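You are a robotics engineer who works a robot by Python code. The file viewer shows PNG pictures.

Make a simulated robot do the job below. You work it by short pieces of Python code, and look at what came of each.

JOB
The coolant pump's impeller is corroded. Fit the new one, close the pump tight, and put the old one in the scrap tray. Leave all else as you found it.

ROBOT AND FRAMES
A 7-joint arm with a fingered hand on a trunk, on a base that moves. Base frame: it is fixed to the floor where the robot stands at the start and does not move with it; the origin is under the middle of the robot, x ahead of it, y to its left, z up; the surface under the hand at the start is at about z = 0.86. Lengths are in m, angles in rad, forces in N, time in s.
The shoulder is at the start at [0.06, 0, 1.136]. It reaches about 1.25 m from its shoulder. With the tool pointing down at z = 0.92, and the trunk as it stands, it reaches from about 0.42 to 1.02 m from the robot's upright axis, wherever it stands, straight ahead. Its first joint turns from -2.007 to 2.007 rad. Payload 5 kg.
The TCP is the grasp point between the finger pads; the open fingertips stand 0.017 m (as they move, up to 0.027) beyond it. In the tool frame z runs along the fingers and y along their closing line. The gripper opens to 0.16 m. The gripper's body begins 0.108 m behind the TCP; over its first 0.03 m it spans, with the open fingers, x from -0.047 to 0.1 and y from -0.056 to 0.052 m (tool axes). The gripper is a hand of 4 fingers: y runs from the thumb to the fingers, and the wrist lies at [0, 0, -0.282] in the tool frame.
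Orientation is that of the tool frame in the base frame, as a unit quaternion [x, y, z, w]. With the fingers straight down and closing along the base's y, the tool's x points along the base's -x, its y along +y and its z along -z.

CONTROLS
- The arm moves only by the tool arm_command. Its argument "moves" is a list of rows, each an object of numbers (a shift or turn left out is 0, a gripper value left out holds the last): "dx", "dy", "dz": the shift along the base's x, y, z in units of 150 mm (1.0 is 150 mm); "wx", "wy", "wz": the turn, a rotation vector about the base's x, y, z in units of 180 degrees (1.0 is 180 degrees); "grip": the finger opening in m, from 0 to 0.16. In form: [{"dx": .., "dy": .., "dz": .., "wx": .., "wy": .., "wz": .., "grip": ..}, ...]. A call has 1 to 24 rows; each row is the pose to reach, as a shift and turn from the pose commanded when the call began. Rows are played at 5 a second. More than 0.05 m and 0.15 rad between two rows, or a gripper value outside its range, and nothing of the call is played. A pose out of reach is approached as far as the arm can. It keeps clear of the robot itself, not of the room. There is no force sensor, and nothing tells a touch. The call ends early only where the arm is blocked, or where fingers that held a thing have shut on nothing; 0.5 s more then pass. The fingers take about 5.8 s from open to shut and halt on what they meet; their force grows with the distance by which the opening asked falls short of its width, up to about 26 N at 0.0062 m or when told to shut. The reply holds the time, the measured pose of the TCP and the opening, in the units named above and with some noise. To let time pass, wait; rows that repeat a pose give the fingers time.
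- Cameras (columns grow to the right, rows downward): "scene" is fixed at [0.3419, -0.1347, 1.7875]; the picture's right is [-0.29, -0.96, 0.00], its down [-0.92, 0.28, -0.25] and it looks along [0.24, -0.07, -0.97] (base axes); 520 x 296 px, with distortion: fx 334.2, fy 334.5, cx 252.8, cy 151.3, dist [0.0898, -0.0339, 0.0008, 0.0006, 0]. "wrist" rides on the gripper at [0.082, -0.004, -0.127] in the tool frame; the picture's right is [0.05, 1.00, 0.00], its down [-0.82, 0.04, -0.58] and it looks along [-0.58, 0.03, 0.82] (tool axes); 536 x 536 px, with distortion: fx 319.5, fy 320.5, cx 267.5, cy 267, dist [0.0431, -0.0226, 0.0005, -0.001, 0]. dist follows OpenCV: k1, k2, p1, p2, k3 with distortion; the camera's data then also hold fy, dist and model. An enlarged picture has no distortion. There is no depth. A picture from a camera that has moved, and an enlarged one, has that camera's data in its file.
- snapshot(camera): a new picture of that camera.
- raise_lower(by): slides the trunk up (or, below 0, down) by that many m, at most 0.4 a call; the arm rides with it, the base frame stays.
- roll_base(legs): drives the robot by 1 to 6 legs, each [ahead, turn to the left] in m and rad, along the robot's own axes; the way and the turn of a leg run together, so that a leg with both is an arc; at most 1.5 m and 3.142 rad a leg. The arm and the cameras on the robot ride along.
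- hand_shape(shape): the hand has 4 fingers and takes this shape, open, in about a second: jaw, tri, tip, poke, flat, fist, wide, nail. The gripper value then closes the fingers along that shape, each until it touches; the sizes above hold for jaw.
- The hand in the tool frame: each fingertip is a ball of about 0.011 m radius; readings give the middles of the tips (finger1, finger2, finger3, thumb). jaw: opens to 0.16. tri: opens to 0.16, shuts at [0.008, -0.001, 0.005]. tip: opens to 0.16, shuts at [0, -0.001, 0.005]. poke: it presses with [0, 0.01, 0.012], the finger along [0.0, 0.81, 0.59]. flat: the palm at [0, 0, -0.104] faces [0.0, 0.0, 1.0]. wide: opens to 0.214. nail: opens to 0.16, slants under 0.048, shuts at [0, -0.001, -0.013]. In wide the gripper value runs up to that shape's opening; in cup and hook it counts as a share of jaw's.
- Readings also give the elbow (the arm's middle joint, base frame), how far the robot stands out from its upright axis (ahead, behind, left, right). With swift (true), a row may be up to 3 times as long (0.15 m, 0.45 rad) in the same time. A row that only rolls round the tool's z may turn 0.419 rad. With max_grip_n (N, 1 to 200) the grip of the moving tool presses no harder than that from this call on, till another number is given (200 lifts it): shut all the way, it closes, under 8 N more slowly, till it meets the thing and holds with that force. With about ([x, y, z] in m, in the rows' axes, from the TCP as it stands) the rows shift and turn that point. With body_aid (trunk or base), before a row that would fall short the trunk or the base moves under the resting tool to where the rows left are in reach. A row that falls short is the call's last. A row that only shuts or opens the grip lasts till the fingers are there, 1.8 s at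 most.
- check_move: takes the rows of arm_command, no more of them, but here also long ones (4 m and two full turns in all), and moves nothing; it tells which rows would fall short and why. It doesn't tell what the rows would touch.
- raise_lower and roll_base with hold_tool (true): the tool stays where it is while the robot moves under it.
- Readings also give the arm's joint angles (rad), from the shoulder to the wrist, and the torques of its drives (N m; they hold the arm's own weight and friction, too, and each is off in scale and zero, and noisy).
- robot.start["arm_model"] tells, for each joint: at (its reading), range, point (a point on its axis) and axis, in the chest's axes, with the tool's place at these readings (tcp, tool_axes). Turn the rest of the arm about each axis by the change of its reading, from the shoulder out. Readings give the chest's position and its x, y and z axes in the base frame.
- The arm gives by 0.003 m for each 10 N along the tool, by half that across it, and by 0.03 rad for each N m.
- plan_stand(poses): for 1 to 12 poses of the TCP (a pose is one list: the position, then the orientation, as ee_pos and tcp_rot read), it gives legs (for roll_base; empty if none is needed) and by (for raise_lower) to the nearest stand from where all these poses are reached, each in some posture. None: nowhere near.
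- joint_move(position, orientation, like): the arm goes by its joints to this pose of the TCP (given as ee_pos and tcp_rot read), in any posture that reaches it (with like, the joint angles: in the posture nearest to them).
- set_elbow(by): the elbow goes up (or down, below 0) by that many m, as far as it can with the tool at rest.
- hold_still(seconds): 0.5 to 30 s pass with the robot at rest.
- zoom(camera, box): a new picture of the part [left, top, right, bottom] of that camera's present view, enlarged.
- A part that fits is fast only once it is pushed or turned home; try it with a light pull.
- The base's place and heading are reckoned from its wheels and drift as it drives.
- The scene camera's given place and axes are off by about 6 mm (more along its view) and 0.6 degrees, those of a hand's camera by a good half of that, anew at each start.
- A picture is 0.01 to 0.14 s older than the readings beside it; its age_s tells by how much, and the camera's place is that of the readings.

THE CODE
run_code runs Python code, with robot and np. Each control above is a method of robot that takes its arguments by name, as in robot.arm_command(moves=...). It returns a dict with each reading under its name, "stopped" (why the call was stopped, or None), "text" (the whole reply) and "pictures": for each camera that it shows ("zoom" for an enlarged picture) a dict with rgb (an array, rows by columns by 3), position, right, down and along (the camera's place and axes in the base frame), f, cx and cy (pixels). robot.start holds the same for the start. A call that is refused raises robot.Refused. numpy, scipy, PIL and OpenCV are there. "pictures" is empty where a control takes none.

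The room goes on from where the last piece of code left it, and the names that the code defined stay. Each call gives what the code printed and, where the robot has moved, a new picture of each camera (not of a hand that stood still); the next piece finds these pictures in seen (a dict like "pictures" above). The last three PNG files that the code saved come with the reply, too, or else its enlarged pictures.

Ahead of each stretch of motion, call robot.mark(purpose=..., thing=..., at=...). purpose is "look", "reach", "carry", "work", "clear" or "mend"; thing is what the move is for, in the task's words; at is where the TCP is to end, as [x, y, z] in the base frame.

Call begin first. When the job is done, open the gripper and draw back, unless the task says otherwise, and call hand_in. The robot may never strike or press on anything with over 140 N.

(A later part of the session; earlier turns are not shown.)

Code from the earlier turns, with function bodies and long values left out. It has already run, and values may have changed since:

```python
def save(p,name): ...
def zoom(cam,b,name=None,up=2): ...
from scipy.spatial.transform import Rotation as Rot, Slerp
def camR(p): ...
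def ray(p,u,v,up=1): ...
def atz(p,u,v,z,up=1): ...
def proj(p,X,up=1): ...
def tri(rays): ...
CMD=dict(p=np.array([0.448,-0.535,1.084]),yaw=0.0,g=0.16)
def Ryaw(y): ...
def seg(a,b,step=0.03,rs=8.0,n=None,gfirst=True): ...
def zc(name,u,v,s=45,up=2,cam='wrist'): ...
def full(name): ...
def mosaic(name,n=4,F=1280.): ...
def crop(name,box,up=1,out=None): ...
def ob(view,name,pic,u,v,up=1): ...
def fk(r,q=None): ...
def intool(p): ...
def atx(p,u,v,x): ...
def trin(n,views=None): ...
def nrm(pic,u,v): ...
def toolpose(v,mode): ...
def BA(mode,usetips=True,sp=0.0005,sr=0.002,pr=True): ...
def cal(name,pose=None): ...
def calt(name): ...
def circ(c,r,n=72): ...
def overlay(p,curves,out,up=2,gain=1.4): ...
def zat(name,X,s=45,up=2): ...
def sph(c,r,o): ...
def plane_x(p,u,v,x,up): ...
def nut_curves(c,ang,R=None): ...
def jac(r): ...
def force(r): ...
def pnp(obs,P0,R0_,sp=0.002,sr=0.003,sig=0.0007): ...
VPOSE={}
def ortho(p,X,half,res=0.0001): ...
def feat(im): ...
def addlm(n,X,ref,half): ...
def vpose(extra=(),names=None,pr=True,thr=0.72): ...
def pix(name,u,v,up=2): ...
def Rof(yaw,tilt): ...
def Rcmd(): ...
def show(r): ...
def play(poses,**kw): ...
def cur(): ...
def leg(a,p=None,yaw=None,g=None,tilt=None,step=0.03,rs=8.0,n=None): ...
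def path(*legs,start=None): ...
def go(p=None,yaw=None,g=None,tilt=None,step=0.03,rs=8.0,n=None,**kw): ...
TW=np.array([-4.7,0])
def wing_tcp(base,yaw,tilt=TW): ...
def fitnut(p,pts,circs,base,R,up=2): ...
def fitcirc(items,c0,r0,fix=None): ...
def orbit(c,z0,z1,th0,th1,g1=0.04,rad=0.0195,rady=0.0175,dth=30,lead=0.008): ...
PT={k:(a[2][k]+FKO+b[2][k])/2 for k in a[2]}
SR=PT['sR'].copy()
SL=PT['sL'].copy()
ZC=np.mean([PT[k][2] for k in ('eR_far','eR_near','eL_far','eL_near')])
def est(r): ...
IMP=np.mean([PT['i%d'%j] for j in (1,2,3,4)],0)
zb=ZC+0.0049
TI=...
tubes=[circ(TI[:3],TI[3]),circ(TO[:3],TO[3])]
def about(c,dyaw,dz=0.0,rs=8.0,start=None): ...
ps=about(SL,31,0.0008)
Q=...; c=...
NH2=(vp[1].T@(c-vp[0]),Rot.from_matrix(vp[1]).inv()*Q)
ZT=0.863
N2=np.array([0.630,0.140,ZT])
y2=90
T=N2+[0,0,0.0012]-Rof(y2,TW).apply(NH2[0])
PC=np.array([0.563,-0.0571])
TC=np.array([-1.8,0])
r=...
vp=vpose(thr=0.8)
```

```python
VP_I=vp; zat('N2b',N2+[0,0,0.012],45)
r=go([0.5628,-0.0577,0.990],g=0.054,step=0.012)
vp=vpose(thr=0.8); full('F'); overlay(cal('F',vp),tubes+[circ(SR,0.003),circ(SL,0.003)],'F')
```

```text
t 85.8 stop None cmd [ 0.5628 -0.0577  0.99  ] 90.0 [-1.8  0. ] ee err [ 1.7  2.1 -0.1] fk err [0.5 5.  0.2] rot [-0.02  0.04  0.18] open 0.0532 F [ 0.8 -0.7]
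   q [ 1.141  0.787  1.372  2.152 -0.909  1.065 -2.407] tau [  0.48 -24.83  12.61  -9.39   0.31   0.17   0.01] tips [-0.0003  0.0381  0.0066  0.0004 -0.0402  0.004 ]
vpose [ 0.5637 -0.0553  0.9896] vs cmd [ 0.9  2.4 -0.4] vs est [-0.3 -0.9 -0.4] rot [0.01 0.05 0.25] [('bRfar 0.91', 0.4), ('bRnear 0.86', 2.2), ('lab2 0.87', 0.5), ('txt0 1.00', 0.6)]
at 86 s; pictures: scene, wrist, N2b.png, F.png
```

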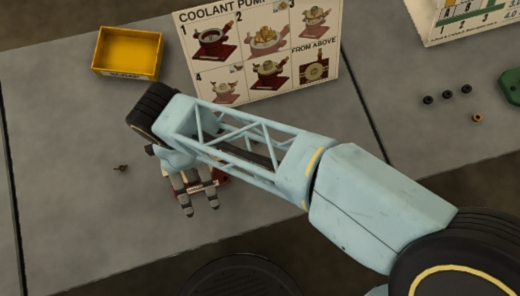

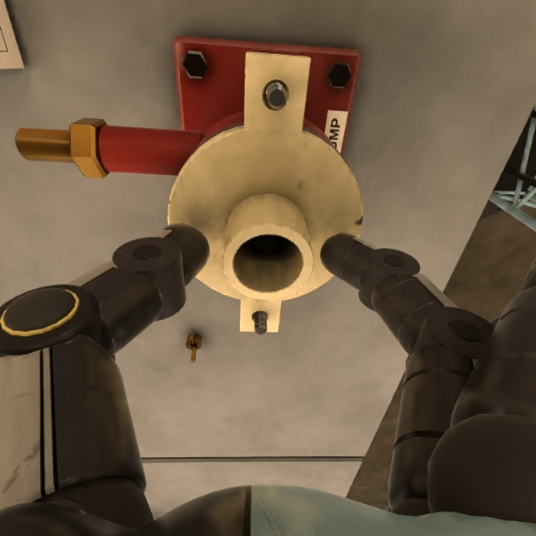

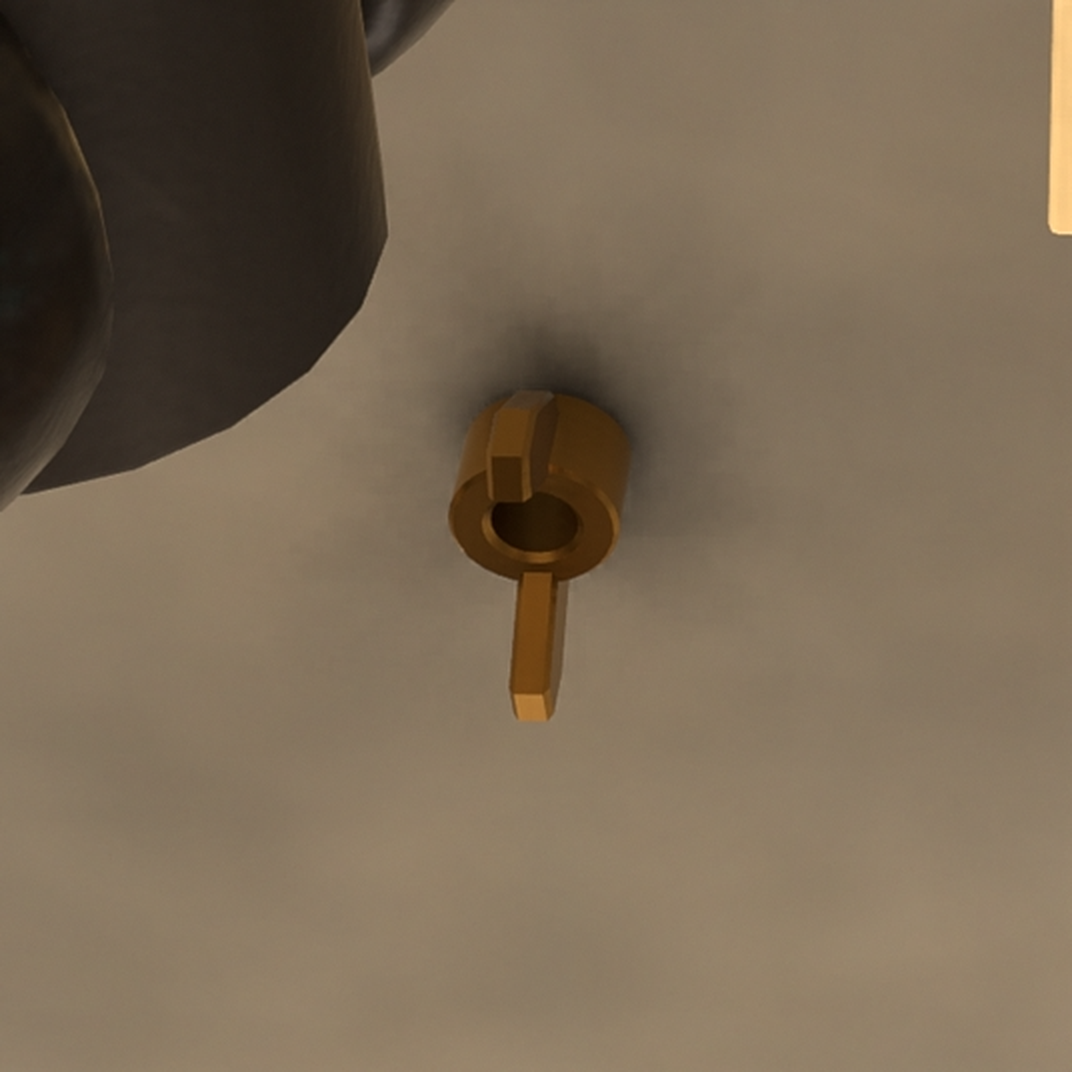

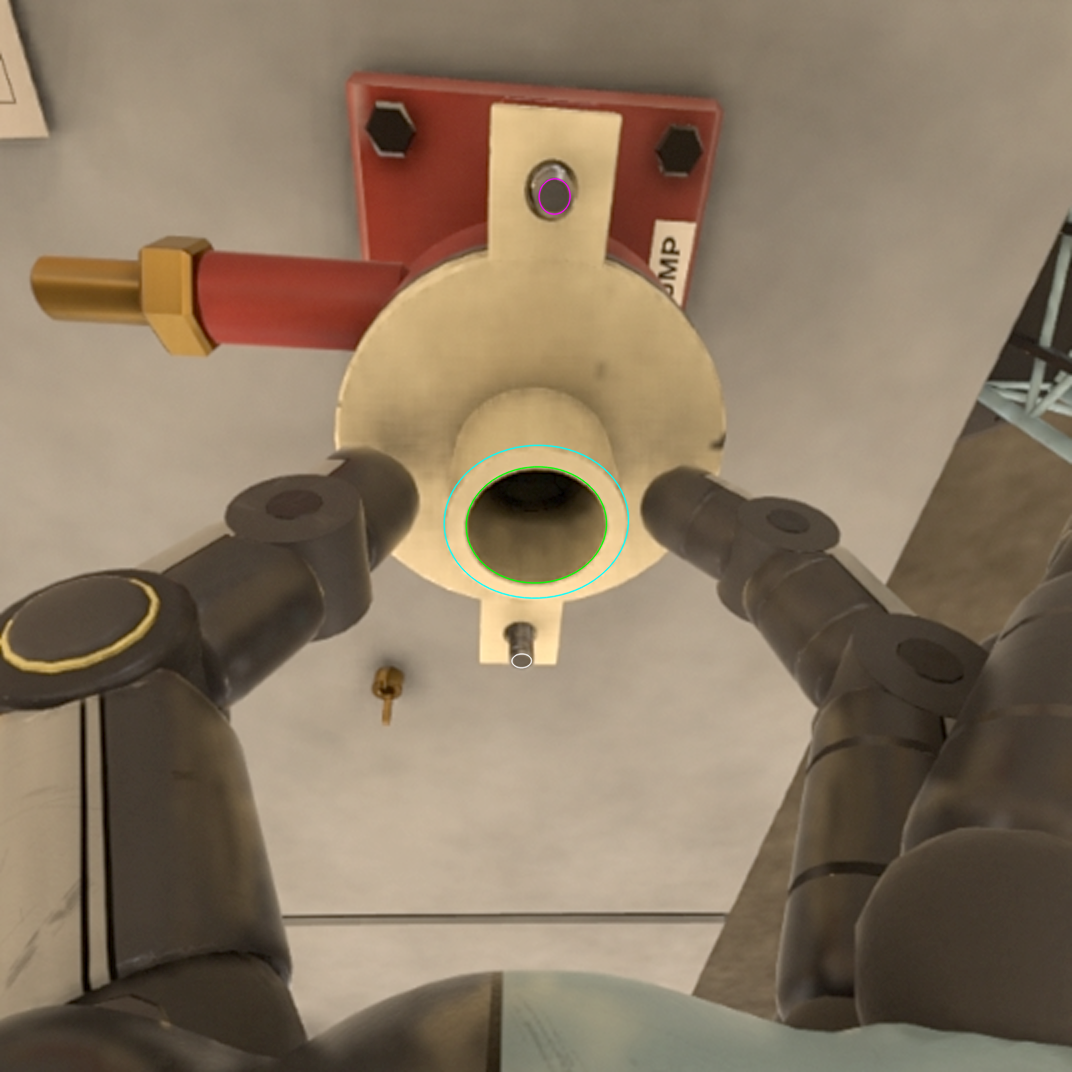

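```python
print('N2 hub top',tri([ray(cal('N2'),500,555,2),ray(cal('N2b',VP_I),534,526,2)]))
r=play(path(dict(p=CMD['p']+[-0.0007,-0.002,0],g=0.048,n=2),dict(g=0.0,n=1)),max_grip_n=20)
vp=vpose(thr=0.8); full('F'); overlay(cal('F',vp),tubes+[circ(SR,0.003),circ(SL,0.003)],'F')
zat('KR',SR-[0,0,0.01],45);zat('KL',SL-[0,0,0.01],45); VP_K=vp
```

```text
N2 hub top (array([0.6311, 0.1437, 0.8685]), [0.0001, 0.0001])
t 87.6 stop None cmd [ 0.5621 -0.0597  0.99  ] 90.0 [-1.8  0. ] ee err [ 1.4  1.4 -2.3] fk err [ 1.5  2.7 -0.7] rot [-0.03  0.01  0.11] open 0.0373 F [2.6 0.2]
   q [ 1.148  0.787  1.37   2.152 -0.911  1.063 -2.412] tau [ -0.35 -24.2   11.93  -8.62   0.44   0.74  -0.07] tips [ 0.0006  0.0283  0.005   0.0005 -0.0295  0.0043]
vpose [ 0.5632 -0.0589  0.9888] vs cmd [ 1.1  0.8 -1.2] vs est [-0.3 -1.1  0.4] rot [-0.01  0.01  0.22] [('bRfar 0.91', 0.4), ('bRnear 0.87', 2.3), ('lab2 0.87', 0.6), ('txt0 1.00', 0.4)]
at 88 s; pictures: scene, wrist, F.png, KR.png, KL.png
```

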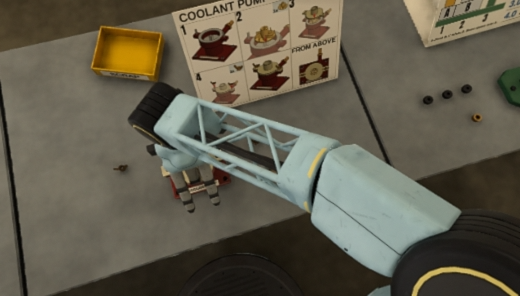

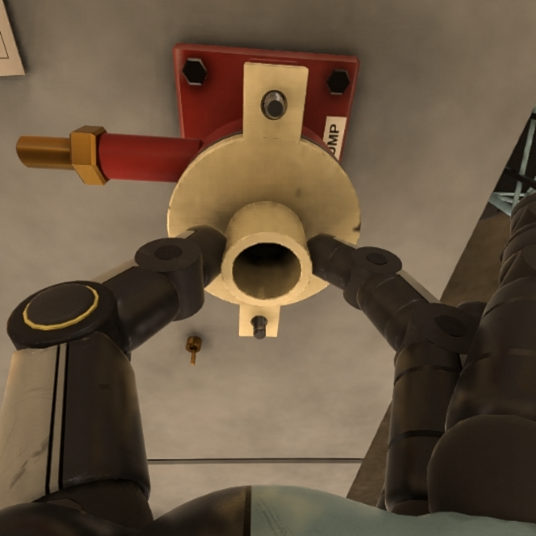

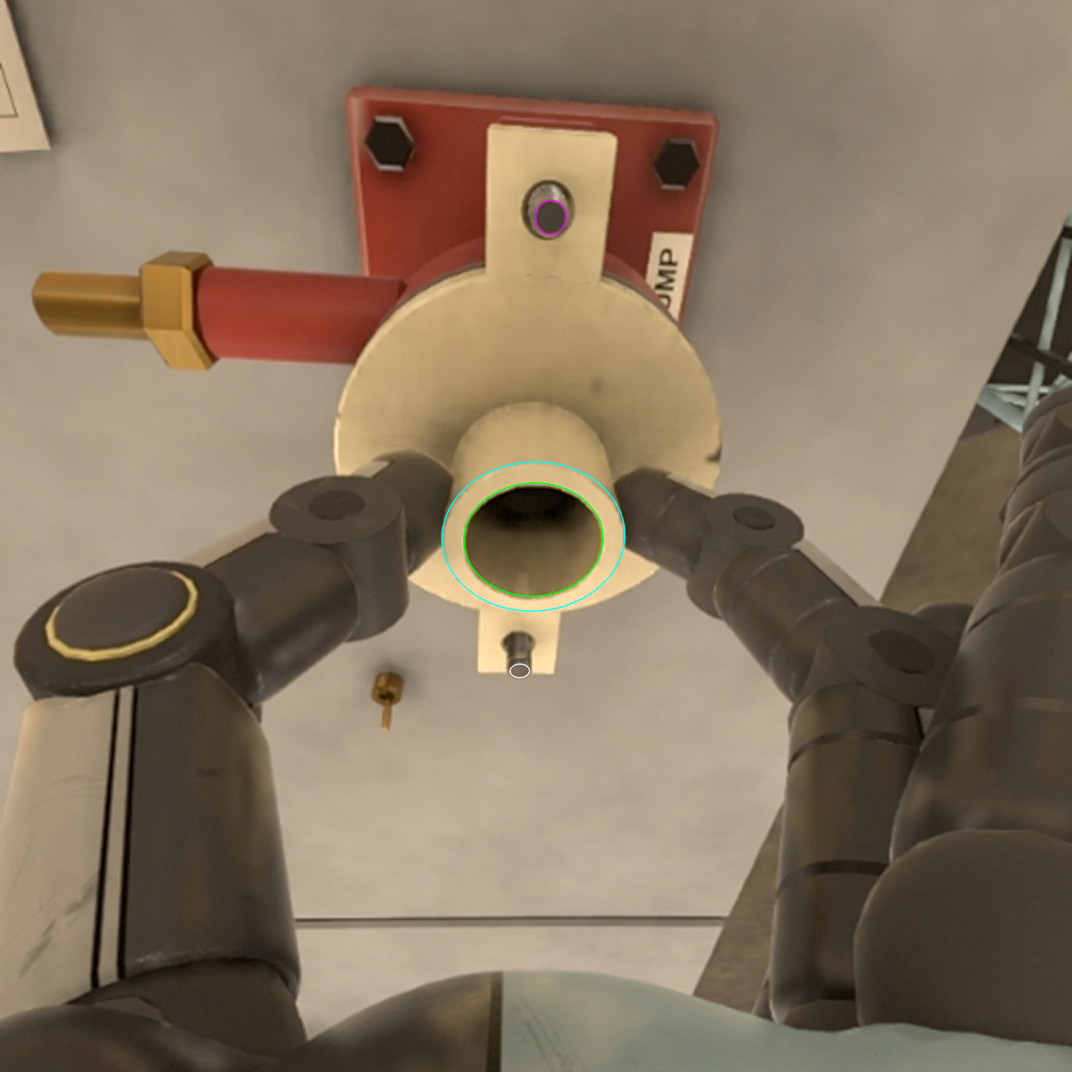

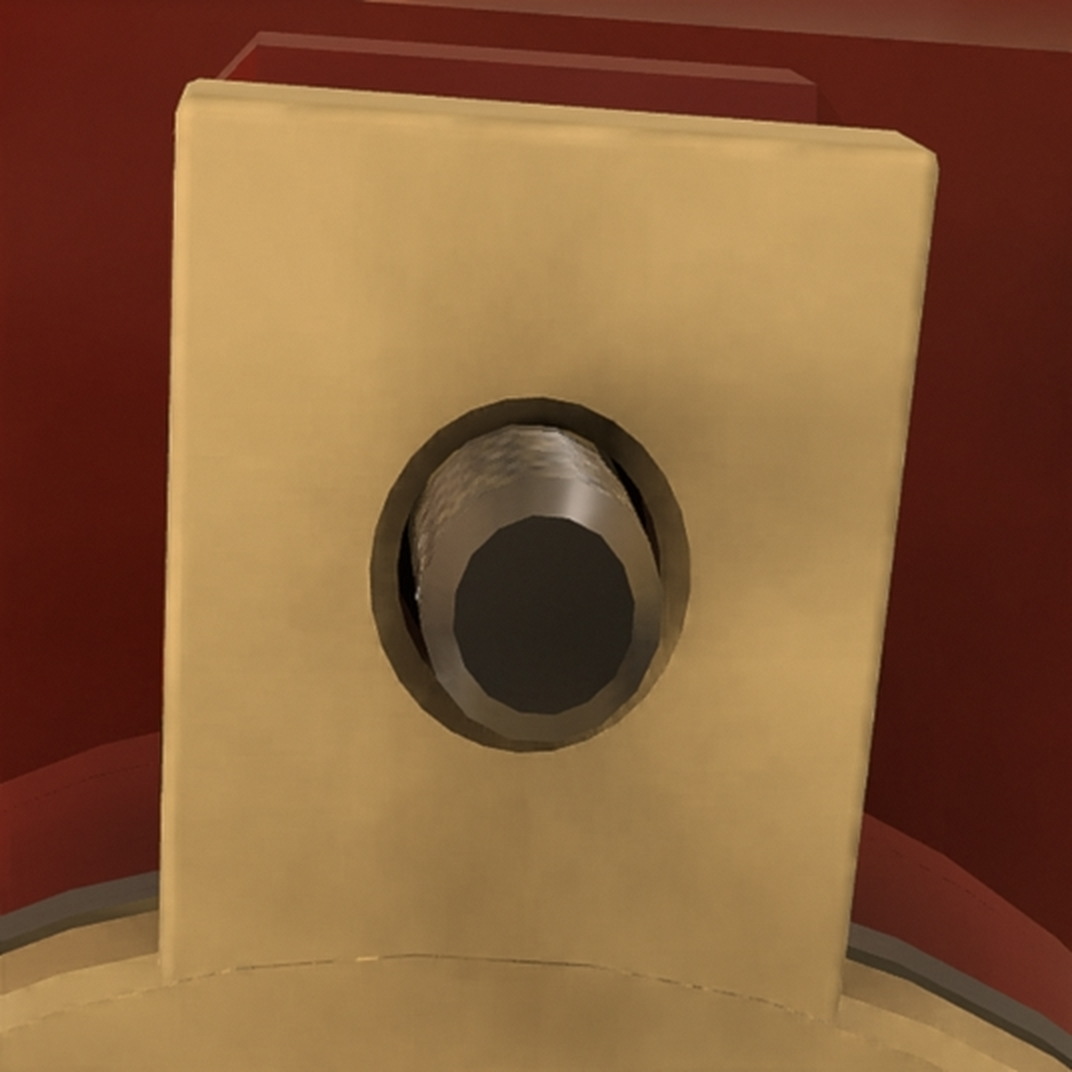

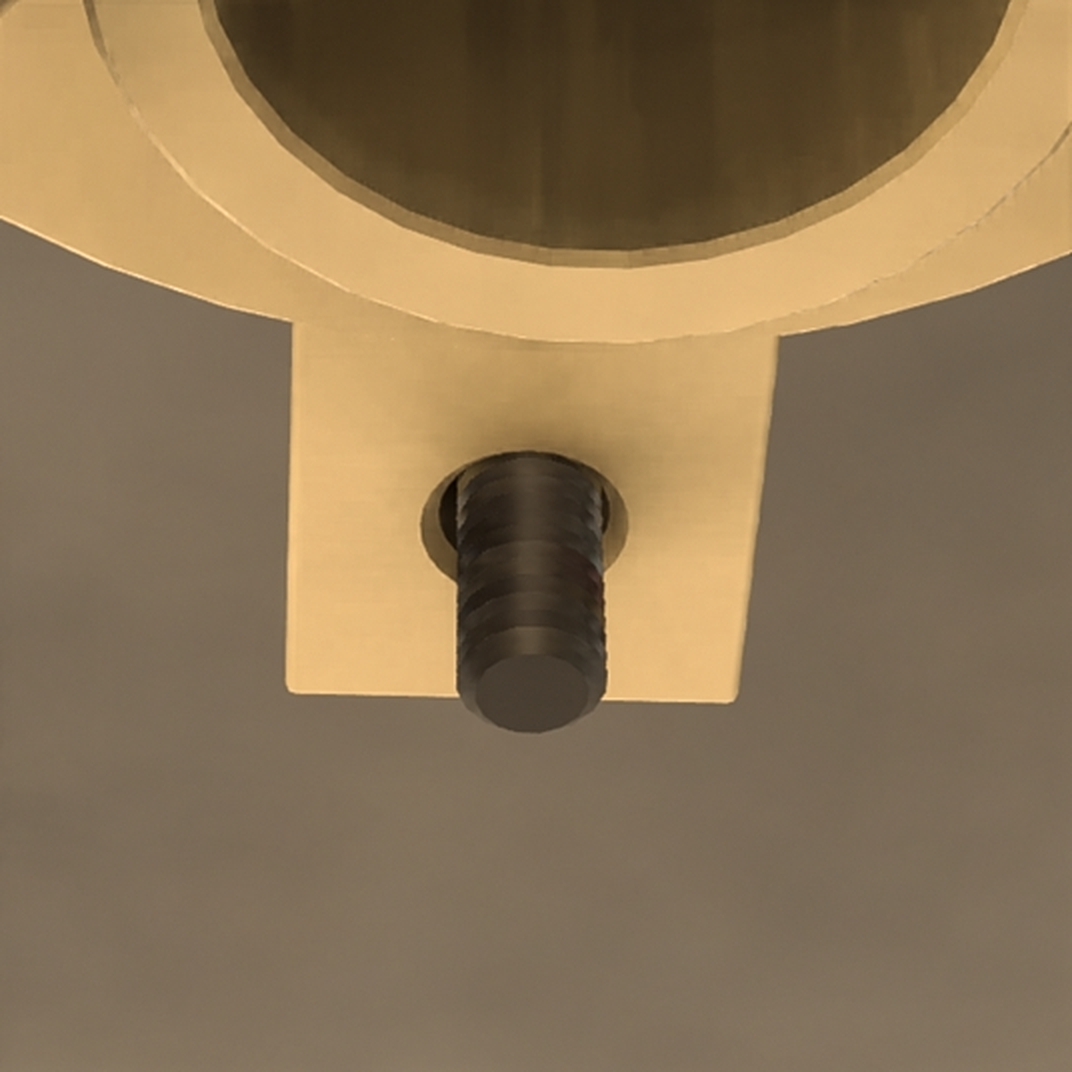

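```python
KCMD=cur()
robot.mark(purpose='carry',thing='pump cover: lift it off the studs',at=[0.563,-0.059,1.025])
r=play(path(dict(p=CMD['p']+[0.0004,0.0003,0.012],n=4),dict(p=CMD['p']+[0.0008,0.0005,0.034],n=4)))
vp=vpose(thr=0.8); full('F'); overlay(cal('F',vp),[t+vp[0]-VP_K[0] for t in tubes]+[circ(SR,0.003),circ(SL,0.003)],'F')
```

```text
t 89.6 stop None cmd [ 0.5629 -0.0592  1.024 ] 90.0 [-1.8  0. ] ee err [0.4 0.1 1.9] fk err [0.5 0.9 1.3] rot [-0.08 -0.05  0.14] open 0.0364 F [ 0.6 -0.2]
   q [ 1.19   0.754  1.436  2.126 -0.85   1.115 -2.454] tau [ -0.03 -25.27  13.1  -11.85   0.18   0.24   0.  ] tips [-0.0001  0.0277  0.0051 -0.0004 -0.0286  0.0043]
vpose [ 0.5636 -0.0598  1.025 ] vs cmd [ 0.7 -0.6  1. ] vs est [ 0.3 -1.  -0.6] rot [-0.06 -0.09  0.25] [('bRfar 0.92', 0.6), ('bRnear 0.85', 2.1), ('lab2 0.88', 0.4), ('txt0 1.00', 0.6), ('k1 0.82', 0.1)]
at 90 s; pictures: scene, wrist, F.png
```

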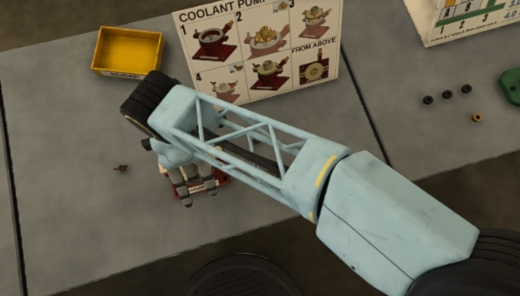

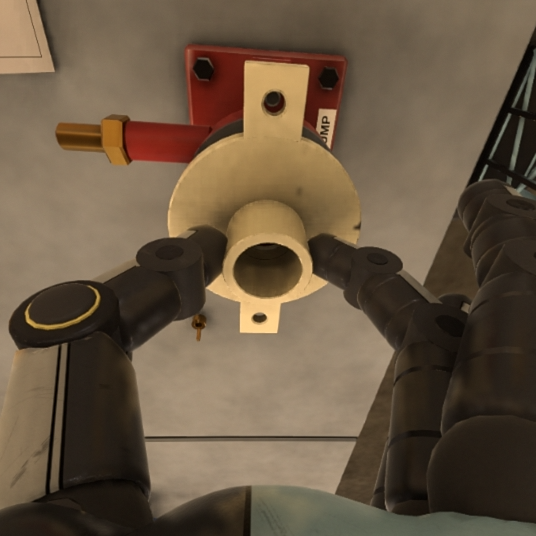

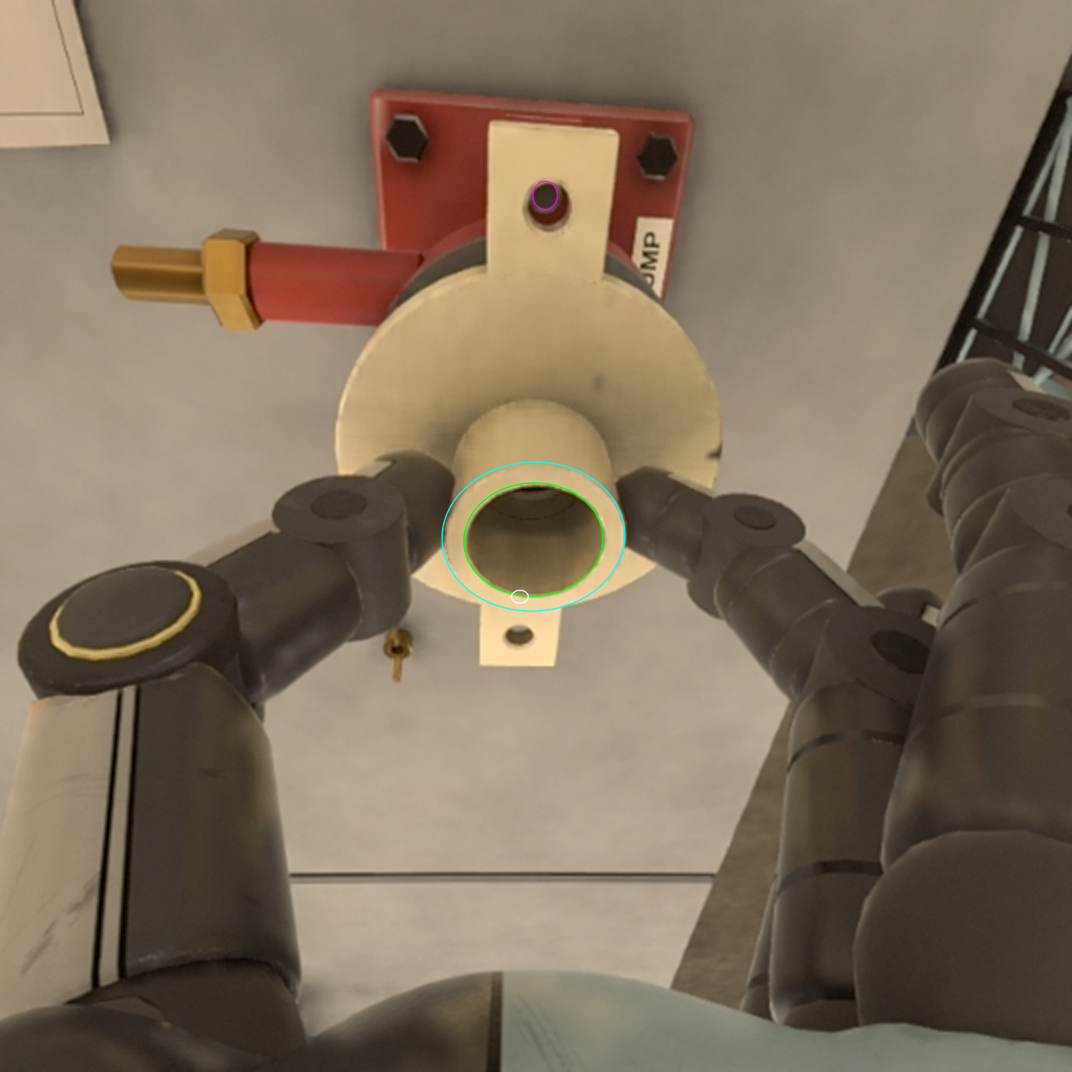

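```python
KB=np.array([0.500,0.155,0.8955])
robot.mark(purpose='carry',thing='pump cover: lay it on the bench',at=KB.tolist())
r=play(path(dict(p=[0.555,-0.03,1.032],n=2),dict(p=[0.515,0.105,1.03],n=5),dict(p=[0.503,0.148,1.0],n=2),dict(p=KB+[0,0,0.035],n=3),dict(p=KB+[0,0,0.01],n=2),dict(p=KB,n=3)))
vp=est(r); full('F'); overlay(cal('F',vp),[t+vp[0]-VP_K[0] for t in tubes+[circ(np.r_[SR[:2],ZC],0.0056),circ(np.r_[SL[:2],ZC],0.0056)]],'F')
```

```text
t 93.5 stop None cmd [0.5    0.155  0.8955] 90.0 [-1.8  0. ] ee err [1.7 0.4 4. ] fk err [1.9 2.1 4.5] rot [-0.08 -0.18  0.01] open 0.0364 F [ 2.9 -2. ]
   q [ 0.597  0.764  1.143  2.286 -1.018  0.817 -1.874] tau [ -1.74 -22.27   9.36  -4.16   0.75  -0.15  -0.19] tips [-0.0005  0.0277  0.0048 -0.0004 -0.0286  0.0043]
at 93 s; pictures: scene, wrist, F.png
```

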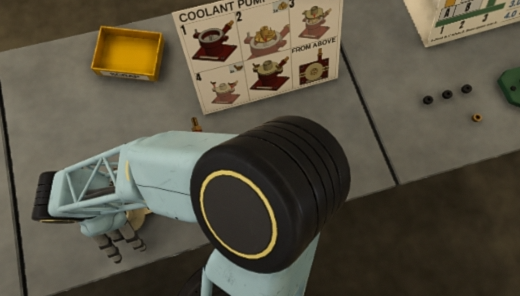

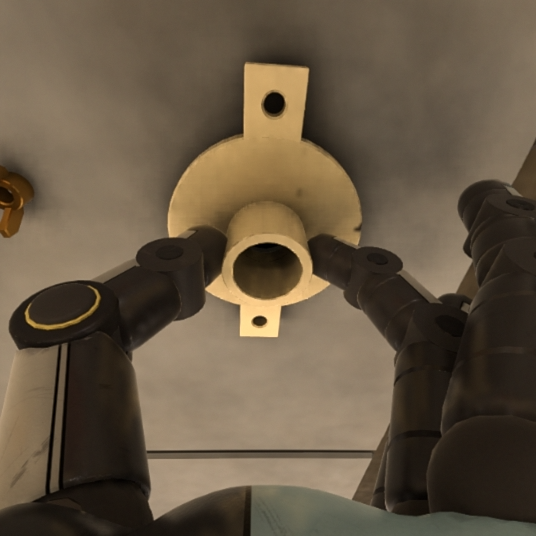

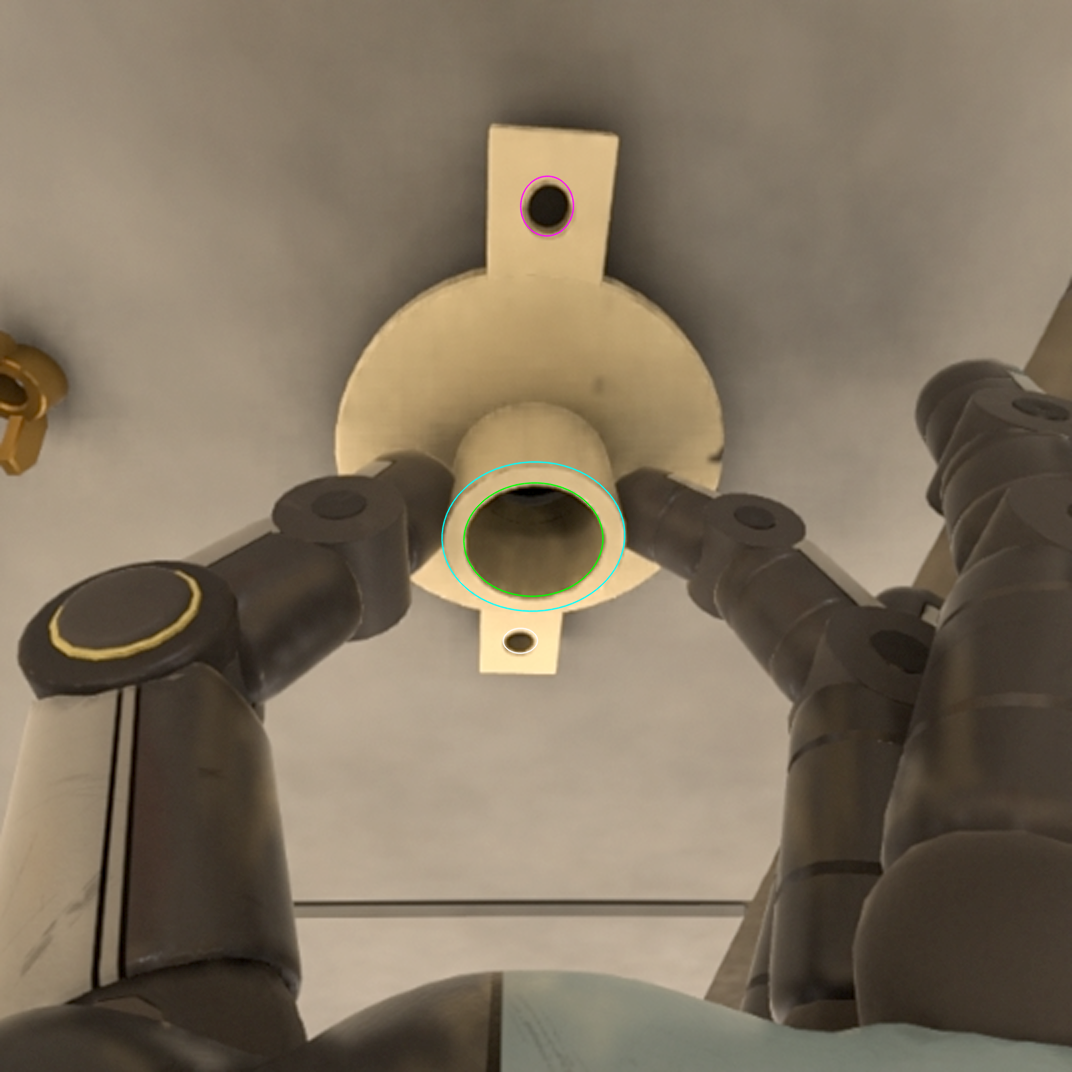

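```python
KBcmd=cur(); KBest=est(r)
robot.mark(purpose='clear',thing='pump cover',at=[0.5,0.155,0.945])
r=play(path(dict(p=[0.501,0.1555,0.8995],g=0.056,n=1),dict(g=0.056,n=1),dict(p=[0.501,0.1555,0.945],n=3)))
full('KB1')
robot.mark(purpose='reach',thing='old impeller, by its hub',at=[0.563,-0.0575,0.965])
r=play(path(dict(p=[0.505,0.14,1.0],g=0.04,n=2),dict(p=[0.525,0.07,1.03],tilt=[-2.2,0],n=3),dict(p=[0.555,-0.03,1.025],tilt=[-2.6,0],n=4),dict(p=[0.563,-0.058,1.005],n=3)))
vp=vpose(thr=0.8); VP_J=vp; mosaic('MJ'); crop('MJ',[600,150,1600,1350],1,'MJ_c')
```

```text
t 95.0 stop None cmd [0.501  0.1555 0.945 ] 90.0 [-1.8  0. ] ee err [ 2.6 -1.  -0.1] fk err [2.4 1.4 0.9] rot [-0.01 -0.18  0.17] open 0.057 F [ 1.4 -0.1]
   q [ 0.677  0.717  1.257  2.267 -0.915  0.888 -1.951] tau [  0.53 -22.17   9.9   -8.14   0.35   0.26  -0.06] tips [-0.0003  0.0374  0.0061 -0.0001 -0.0409  0.0041]
t 97.9 stop None cmd [ 0.563 -0.058  1.005] 90.0 [-2.6  0. ] ee err [ 0.3 -1.1 -0.5] fk err [0.3 1.6 0.6] rot [ 0.03 -0.26  0.14] open 0.039 F [ 0.6 -0. ]
   q [ 1.159  0.77   1.391  2.135 -0.871  1.089 -2.44 ] tau [  0.38 -23.18  12.22  -8.81   0.15   0.27   0.09] tips [ 0.0001  0.0305  0.0055  0.0003 -0.0324  0.0047]
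vpose [ 0.563  -0.0583  1.0052] vs cmd [ 0.  -0.3  0.2] vs est [-0.3 -0.3  0.2] rot [ 0.05 -0.29  0.27] [('bRfar 0.92', 0.6), ('bRnear 0.85', 1.8), ('lab2 0.87', 0.5), ('txt0 0.99', 0.3), ('k1 0.82', 0.1)]
cam spread [0. 0. 0. 0. 0. 0.] [ 0.5733 -0.14    1.1339]
at 98 s; pictures: scene, wrist, MJ_c.png
```

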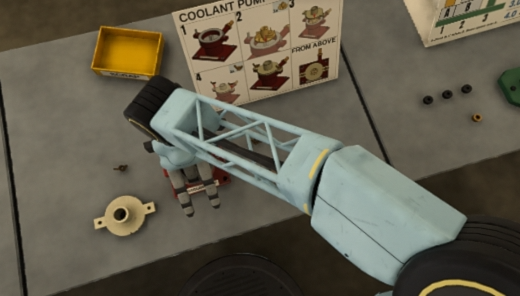

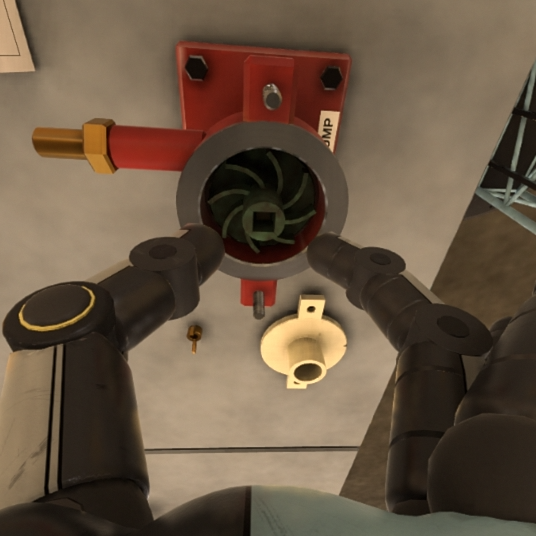

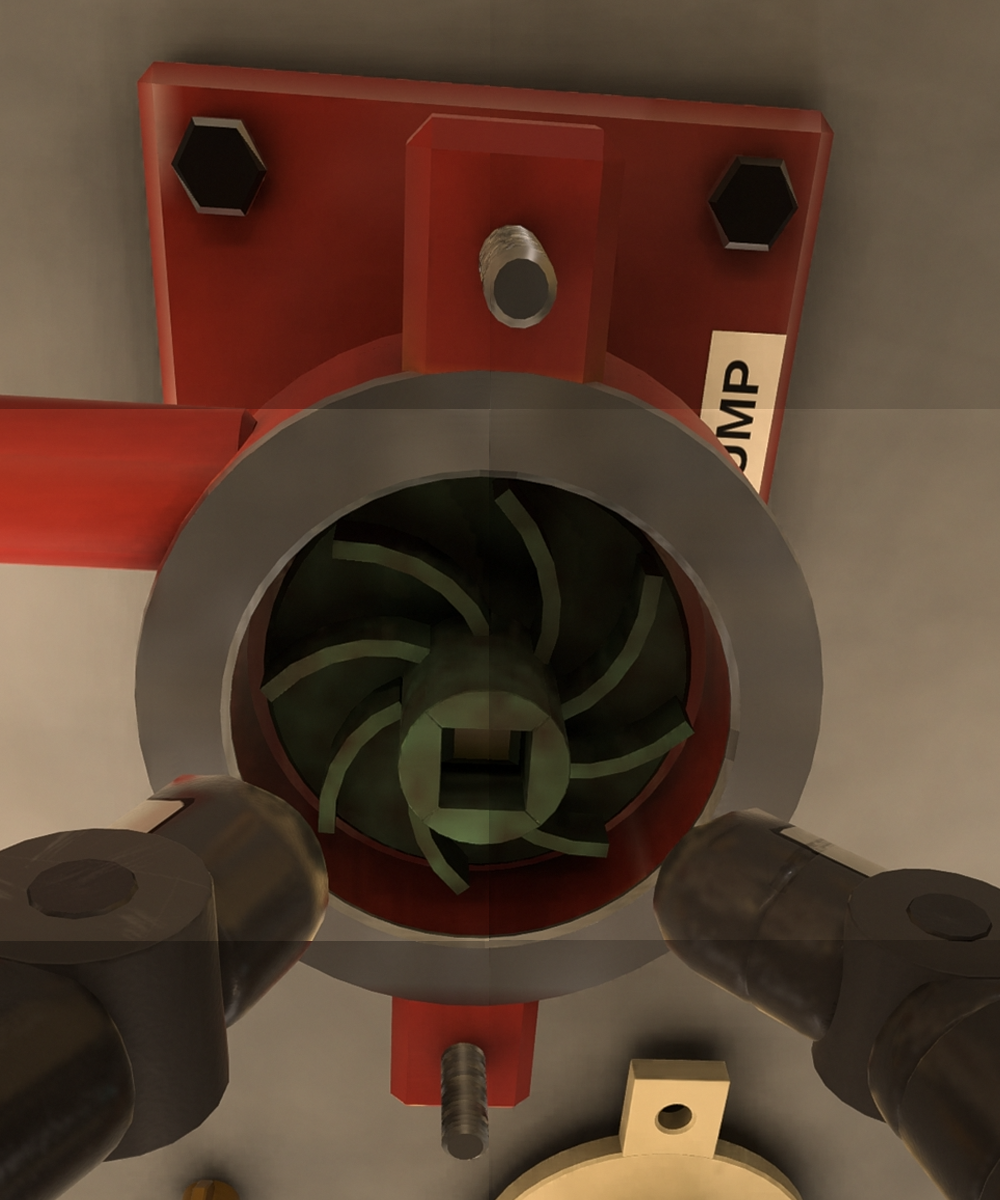

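```python
VP_J=vpose([(SR,pix('MJ_c',521,289,1)),(SL,pix('MJ_c',465,1146,1))],thr=0.8); pJ=cal('MJ_c',VP_J); PCc=(SR+SL)/2; print(PCc)
fx={0:(PCc[0],0.0002),1:(PCc[1],0.0001)}
HUB=fitcirc([(pJ,1,[(399,765),(570,770),(487,691),(482,843)])],[*PCc[:2],0.964],0.0122,fx)
RIN=fitcirc([(pJ,1,[(231,700),(730,715),(480,938)])],[*PCc[:2],0.954],0.038,fx)
ROUT=fitcirc([(pJ,1,[(136,680),(822,690),(480,1005),(490,378)])],[*PCc[:2],0.954],0.05,fx)
VT=fitcirc([(pJ,1,[(261,692),(693,733),(459,894),(506,489),(334,541),(318,832),(606,857),(661,577)])],[*PCc[:2],0.944],0.034,fx)
DISC=fitcirc([(pJ,1,[(265,660),(691,660),(500,865)])],[*PCc[:2],0.936],0.035,fx)
sq=np.array([atz(pJ,*q,HUB[2]) for q in [(442,728),(532,731),(526,811),(439,808)]]); print(sq,[np.degrees(np.arctan2(*(sq[(i+1)%4]-sq[i])[[1,0]])) for i in range(4)])
# new impeller: vane top and disc heights
iA=cal('A_i',VPOSE['MA']); fxi={0:(IMP[0],0.0001),1:(IMP[1],0.0001)}; print(IMP)
fitcirc([(iA,2,[(557,825),(856,558),(770,741),(333,773),(221,609),(289,419),(512,321),(752,380)])],IMP-[0,0,0.02],0.034,fxi)
fitcirc([(iA,2,[(535,244),(400,265),(680,267),(300,325),(770,325)])],IMP-[0,0,0.03],0.034,{**fxi,3:(0.0345,0.0003)})
zat('J1',HUB[:3],45); overlay(cal('J1',VP_J),[circ(HUB[:3],0.0122)],'J1',2,2.2)
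```

```text
vpose [ 0.5633 -0.0583  1.005 ] vs cmd [ 0.3 -0.3 -0. ] vs est [-0.  -0.3  0. ] rot [ 0.02 -0.21  0.27] [('x', 0.2), ('x', 1.8), ('bRfar 0.92', 1.1), ('bRnear 0.85', 1.5), ('lab2 0.87', 1.0), ('txt0 0.99', 0.8), ('k1 0.82', 1.2)]
[ 0.563  -0.0575  0.9763]
circle [ 0.5629 -0.0575  0.9657  0.0122] rms mm 0.06
circle [ 0.5629 -0.0575  0.9538  0.0376] rms mm 0.03
circle [ 0.563  -0.0575  0.9555  0.0508] rms mm 0.2
circle [ 0.5629 -0.0575  0.9459  0.0341] rms mm 0.08
circle [ 0.5629 -0.0575  0.9357  0.0346] rms mm 0.05
[[ 0.5693 -0.0638  0.9657]
 [ 0.5566 -0.0638  0.9657]
 [ 0.5565 -0.051   0.9657]
 [ 0.5693 -0.051   0.9657]] [np.float64(-179.9183298239855), np.float64(90.19991903361671), np.float64(-0.26328716663400475), np.float64(-90.14866486506)]
[ 0.4764 -0.2611  0.8945]
circle [ 0.4765 -0.2611  0.8751  0.0341] rms mm 0.06
circle [ 0.4764 -0.2611  0.8609  0.0346] rms mm 0.18
at 98 s; pictures: J1.png
```

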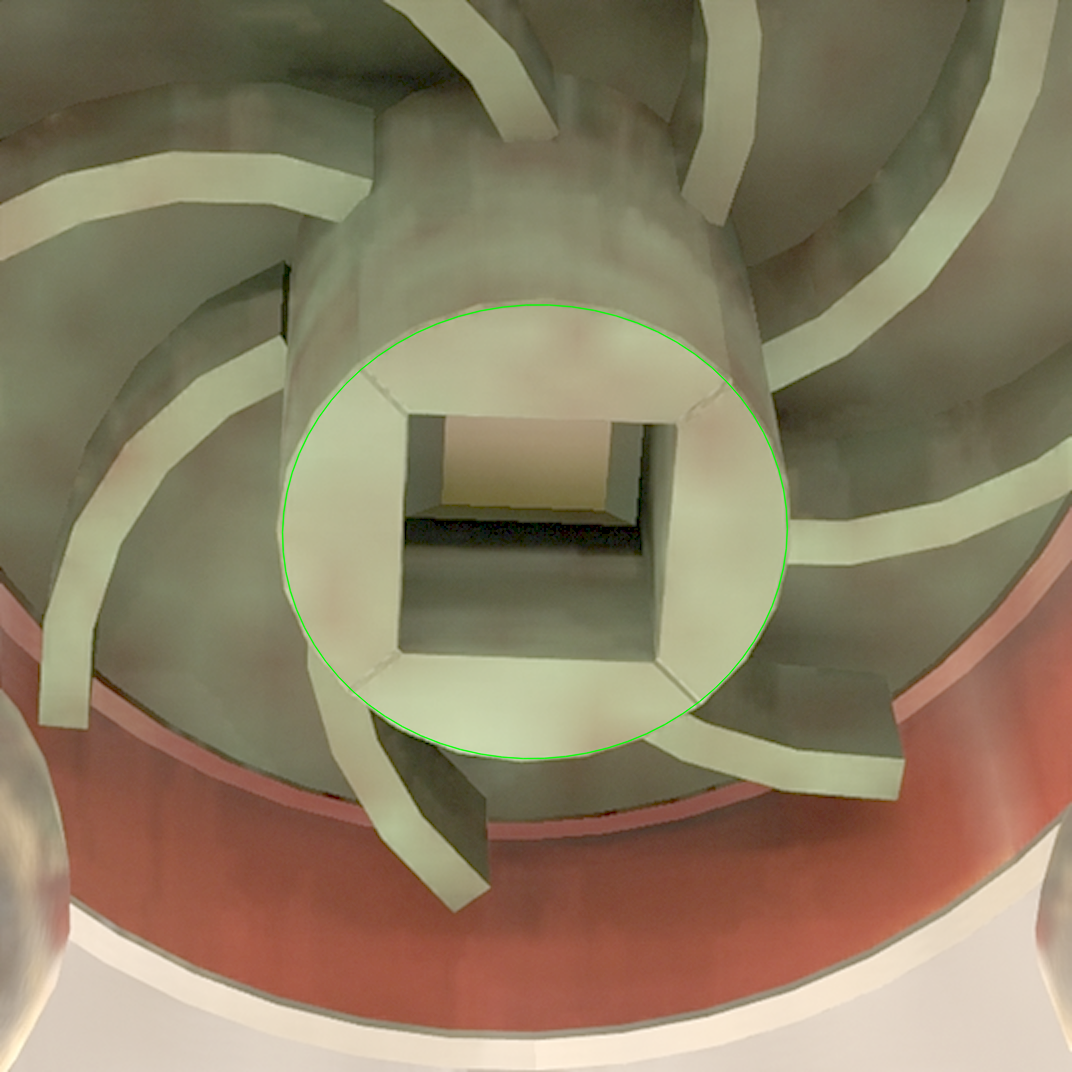

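```python
r=play(path(dict(p=[0.5622,-0.0582,0.977],g=0.031,n=3),dict(p=[0.5620,-0.0582,0.9682],g=0.031,n=3)))
vp=vpose(thr=0.8); zat('F',HUB[:3],90); overlay(cal('F',vp),[circ(HUB[:3],0.0122),circ(np.r_[PCc[:2],0.9555],0.0385)],'F',2,2.0)
```

```text
t 99.5 stop None cmd [ 0.562  -0.0582  0.9682] 90.0 [-2.6  0. ] ee err [0.8 0.  1.6] fk err [0.1 1.4 1.2] rot [0.19 0.2  0.29] open 0.0309 F [0.6 0.3]
   q [ 1.114  0.801  1.318  2.155 -0.925  1.042 -2.409] tau [  0.41 -24.61  10.11  -7.92   0.1    0.32  -0.08] tips [ 0.0001  0.026   0.0058 -0.0001 -0.0283  0.0038]
vpose [ 0.562  -0.0582  0.9687] vs cmd [ 0.  -0.   0.5] vs est [-0.5 -0.6 -0.9] rot [0.24 0.22 0.25] [('bRfar 0.90', 0.4), ('bRnear 0.87', 2.1), ('lab2 0.86', 0.9), ('txt0 1.00', 0.6)]
at 99 s; pictures: scene, wrist, F.png
```

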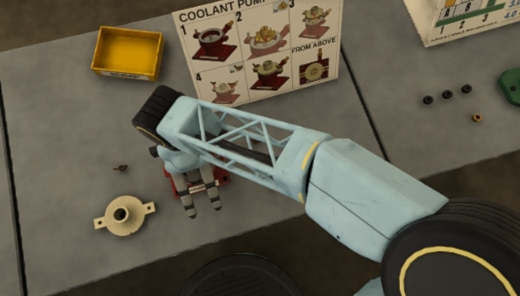

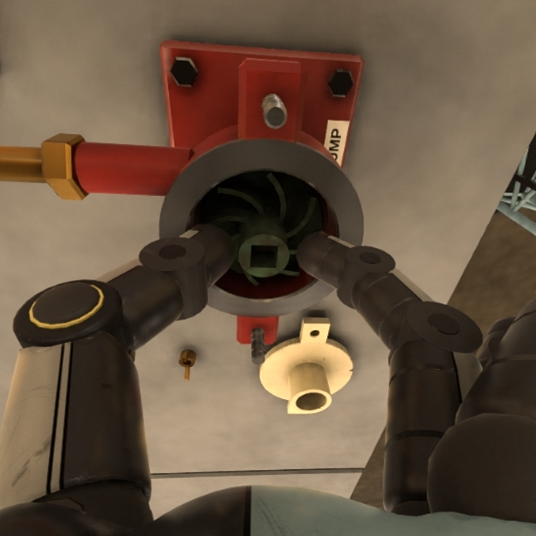

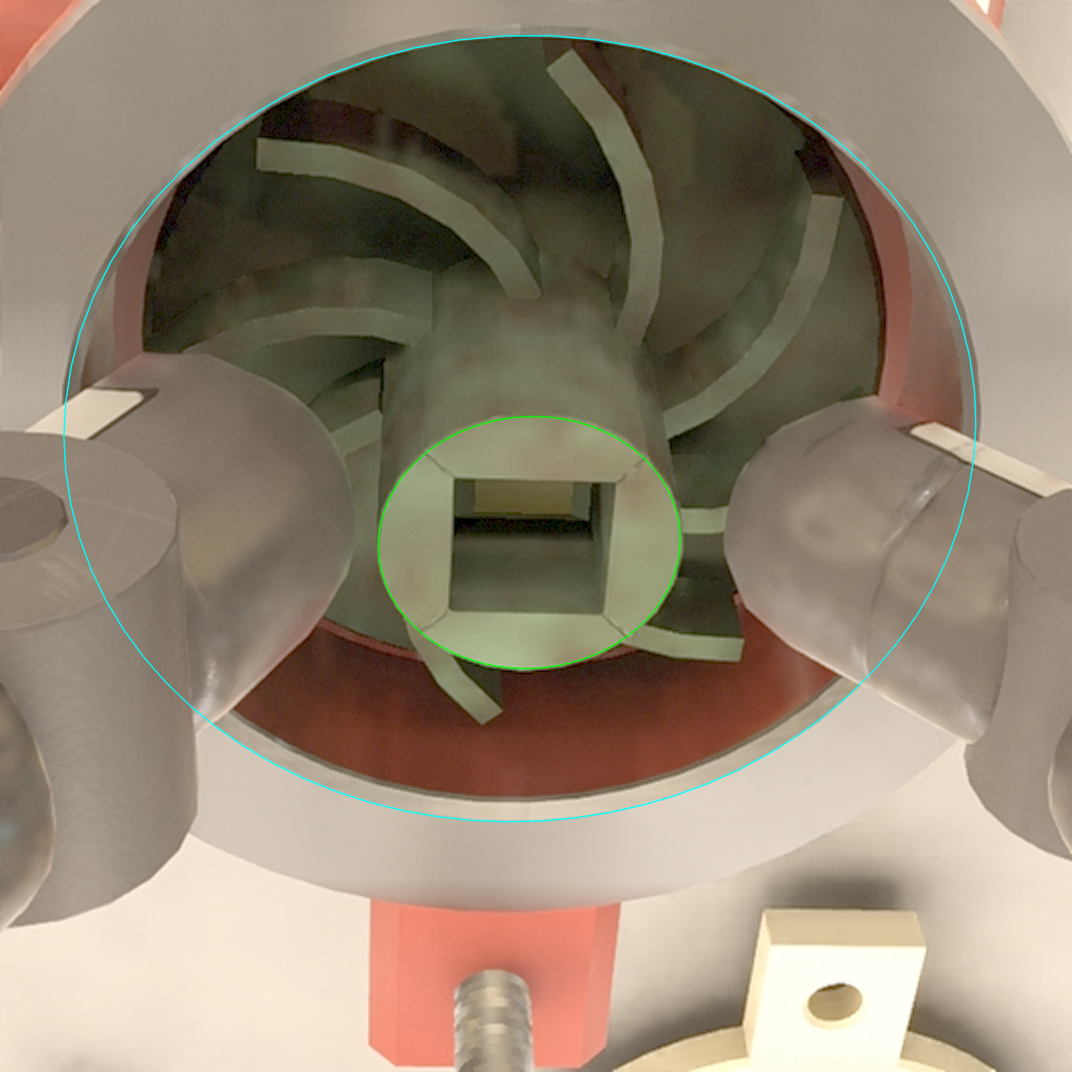

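```python
r=play(path(dict(p=[0.5622,-0.0578,0.9648],g=0.0275,n=3),dict(g=0.0,n=1)),max_grip_n=18)
vp=vpose(thr=0.8); VP_O=vp; zat('F',HUB[:3],90); overlay(cal('F',vp),[circ(HUB[:3],0.0122),circ(np.r_[PCc[:2],0.9555],0.0385)],'F',2,2.0)
```

```text
t 101.4 stop None cmd [ 0.5622 -0.0578  0.9648] 90.0 [-2.6  0. ] ee err [ 0.8 -1.3  1.7] fk err [0.6 0.9 1.3] rot [0.13 0.01 0.15] open 0.0196 F [2.6 0.1]
   q [ 1.11   0.803  1.311  2.157 -0.932  1.035 -2.403] tau [  0.29 -25.1   10.39  -7.69   0.46   0.72  -0.11] tips [-0.0005  0.0195  0.0061 -0.0006 -0.022   0.0039]
vpose [ 0.5628 -0.0583  0.9656] vs cmd [ 0.6 -0.5  0.8] vs est [-0.1 -0.  -0.7] rot [0.19 0.03 0.28] [('bRfar 0.90', 0.4), ('bRnear 0.87', 2.4), ('lab2 0.87', 0.9), ('txt0 0.99', 0.3)]
at 101 s; pictures: scene, wrist, F.png
```

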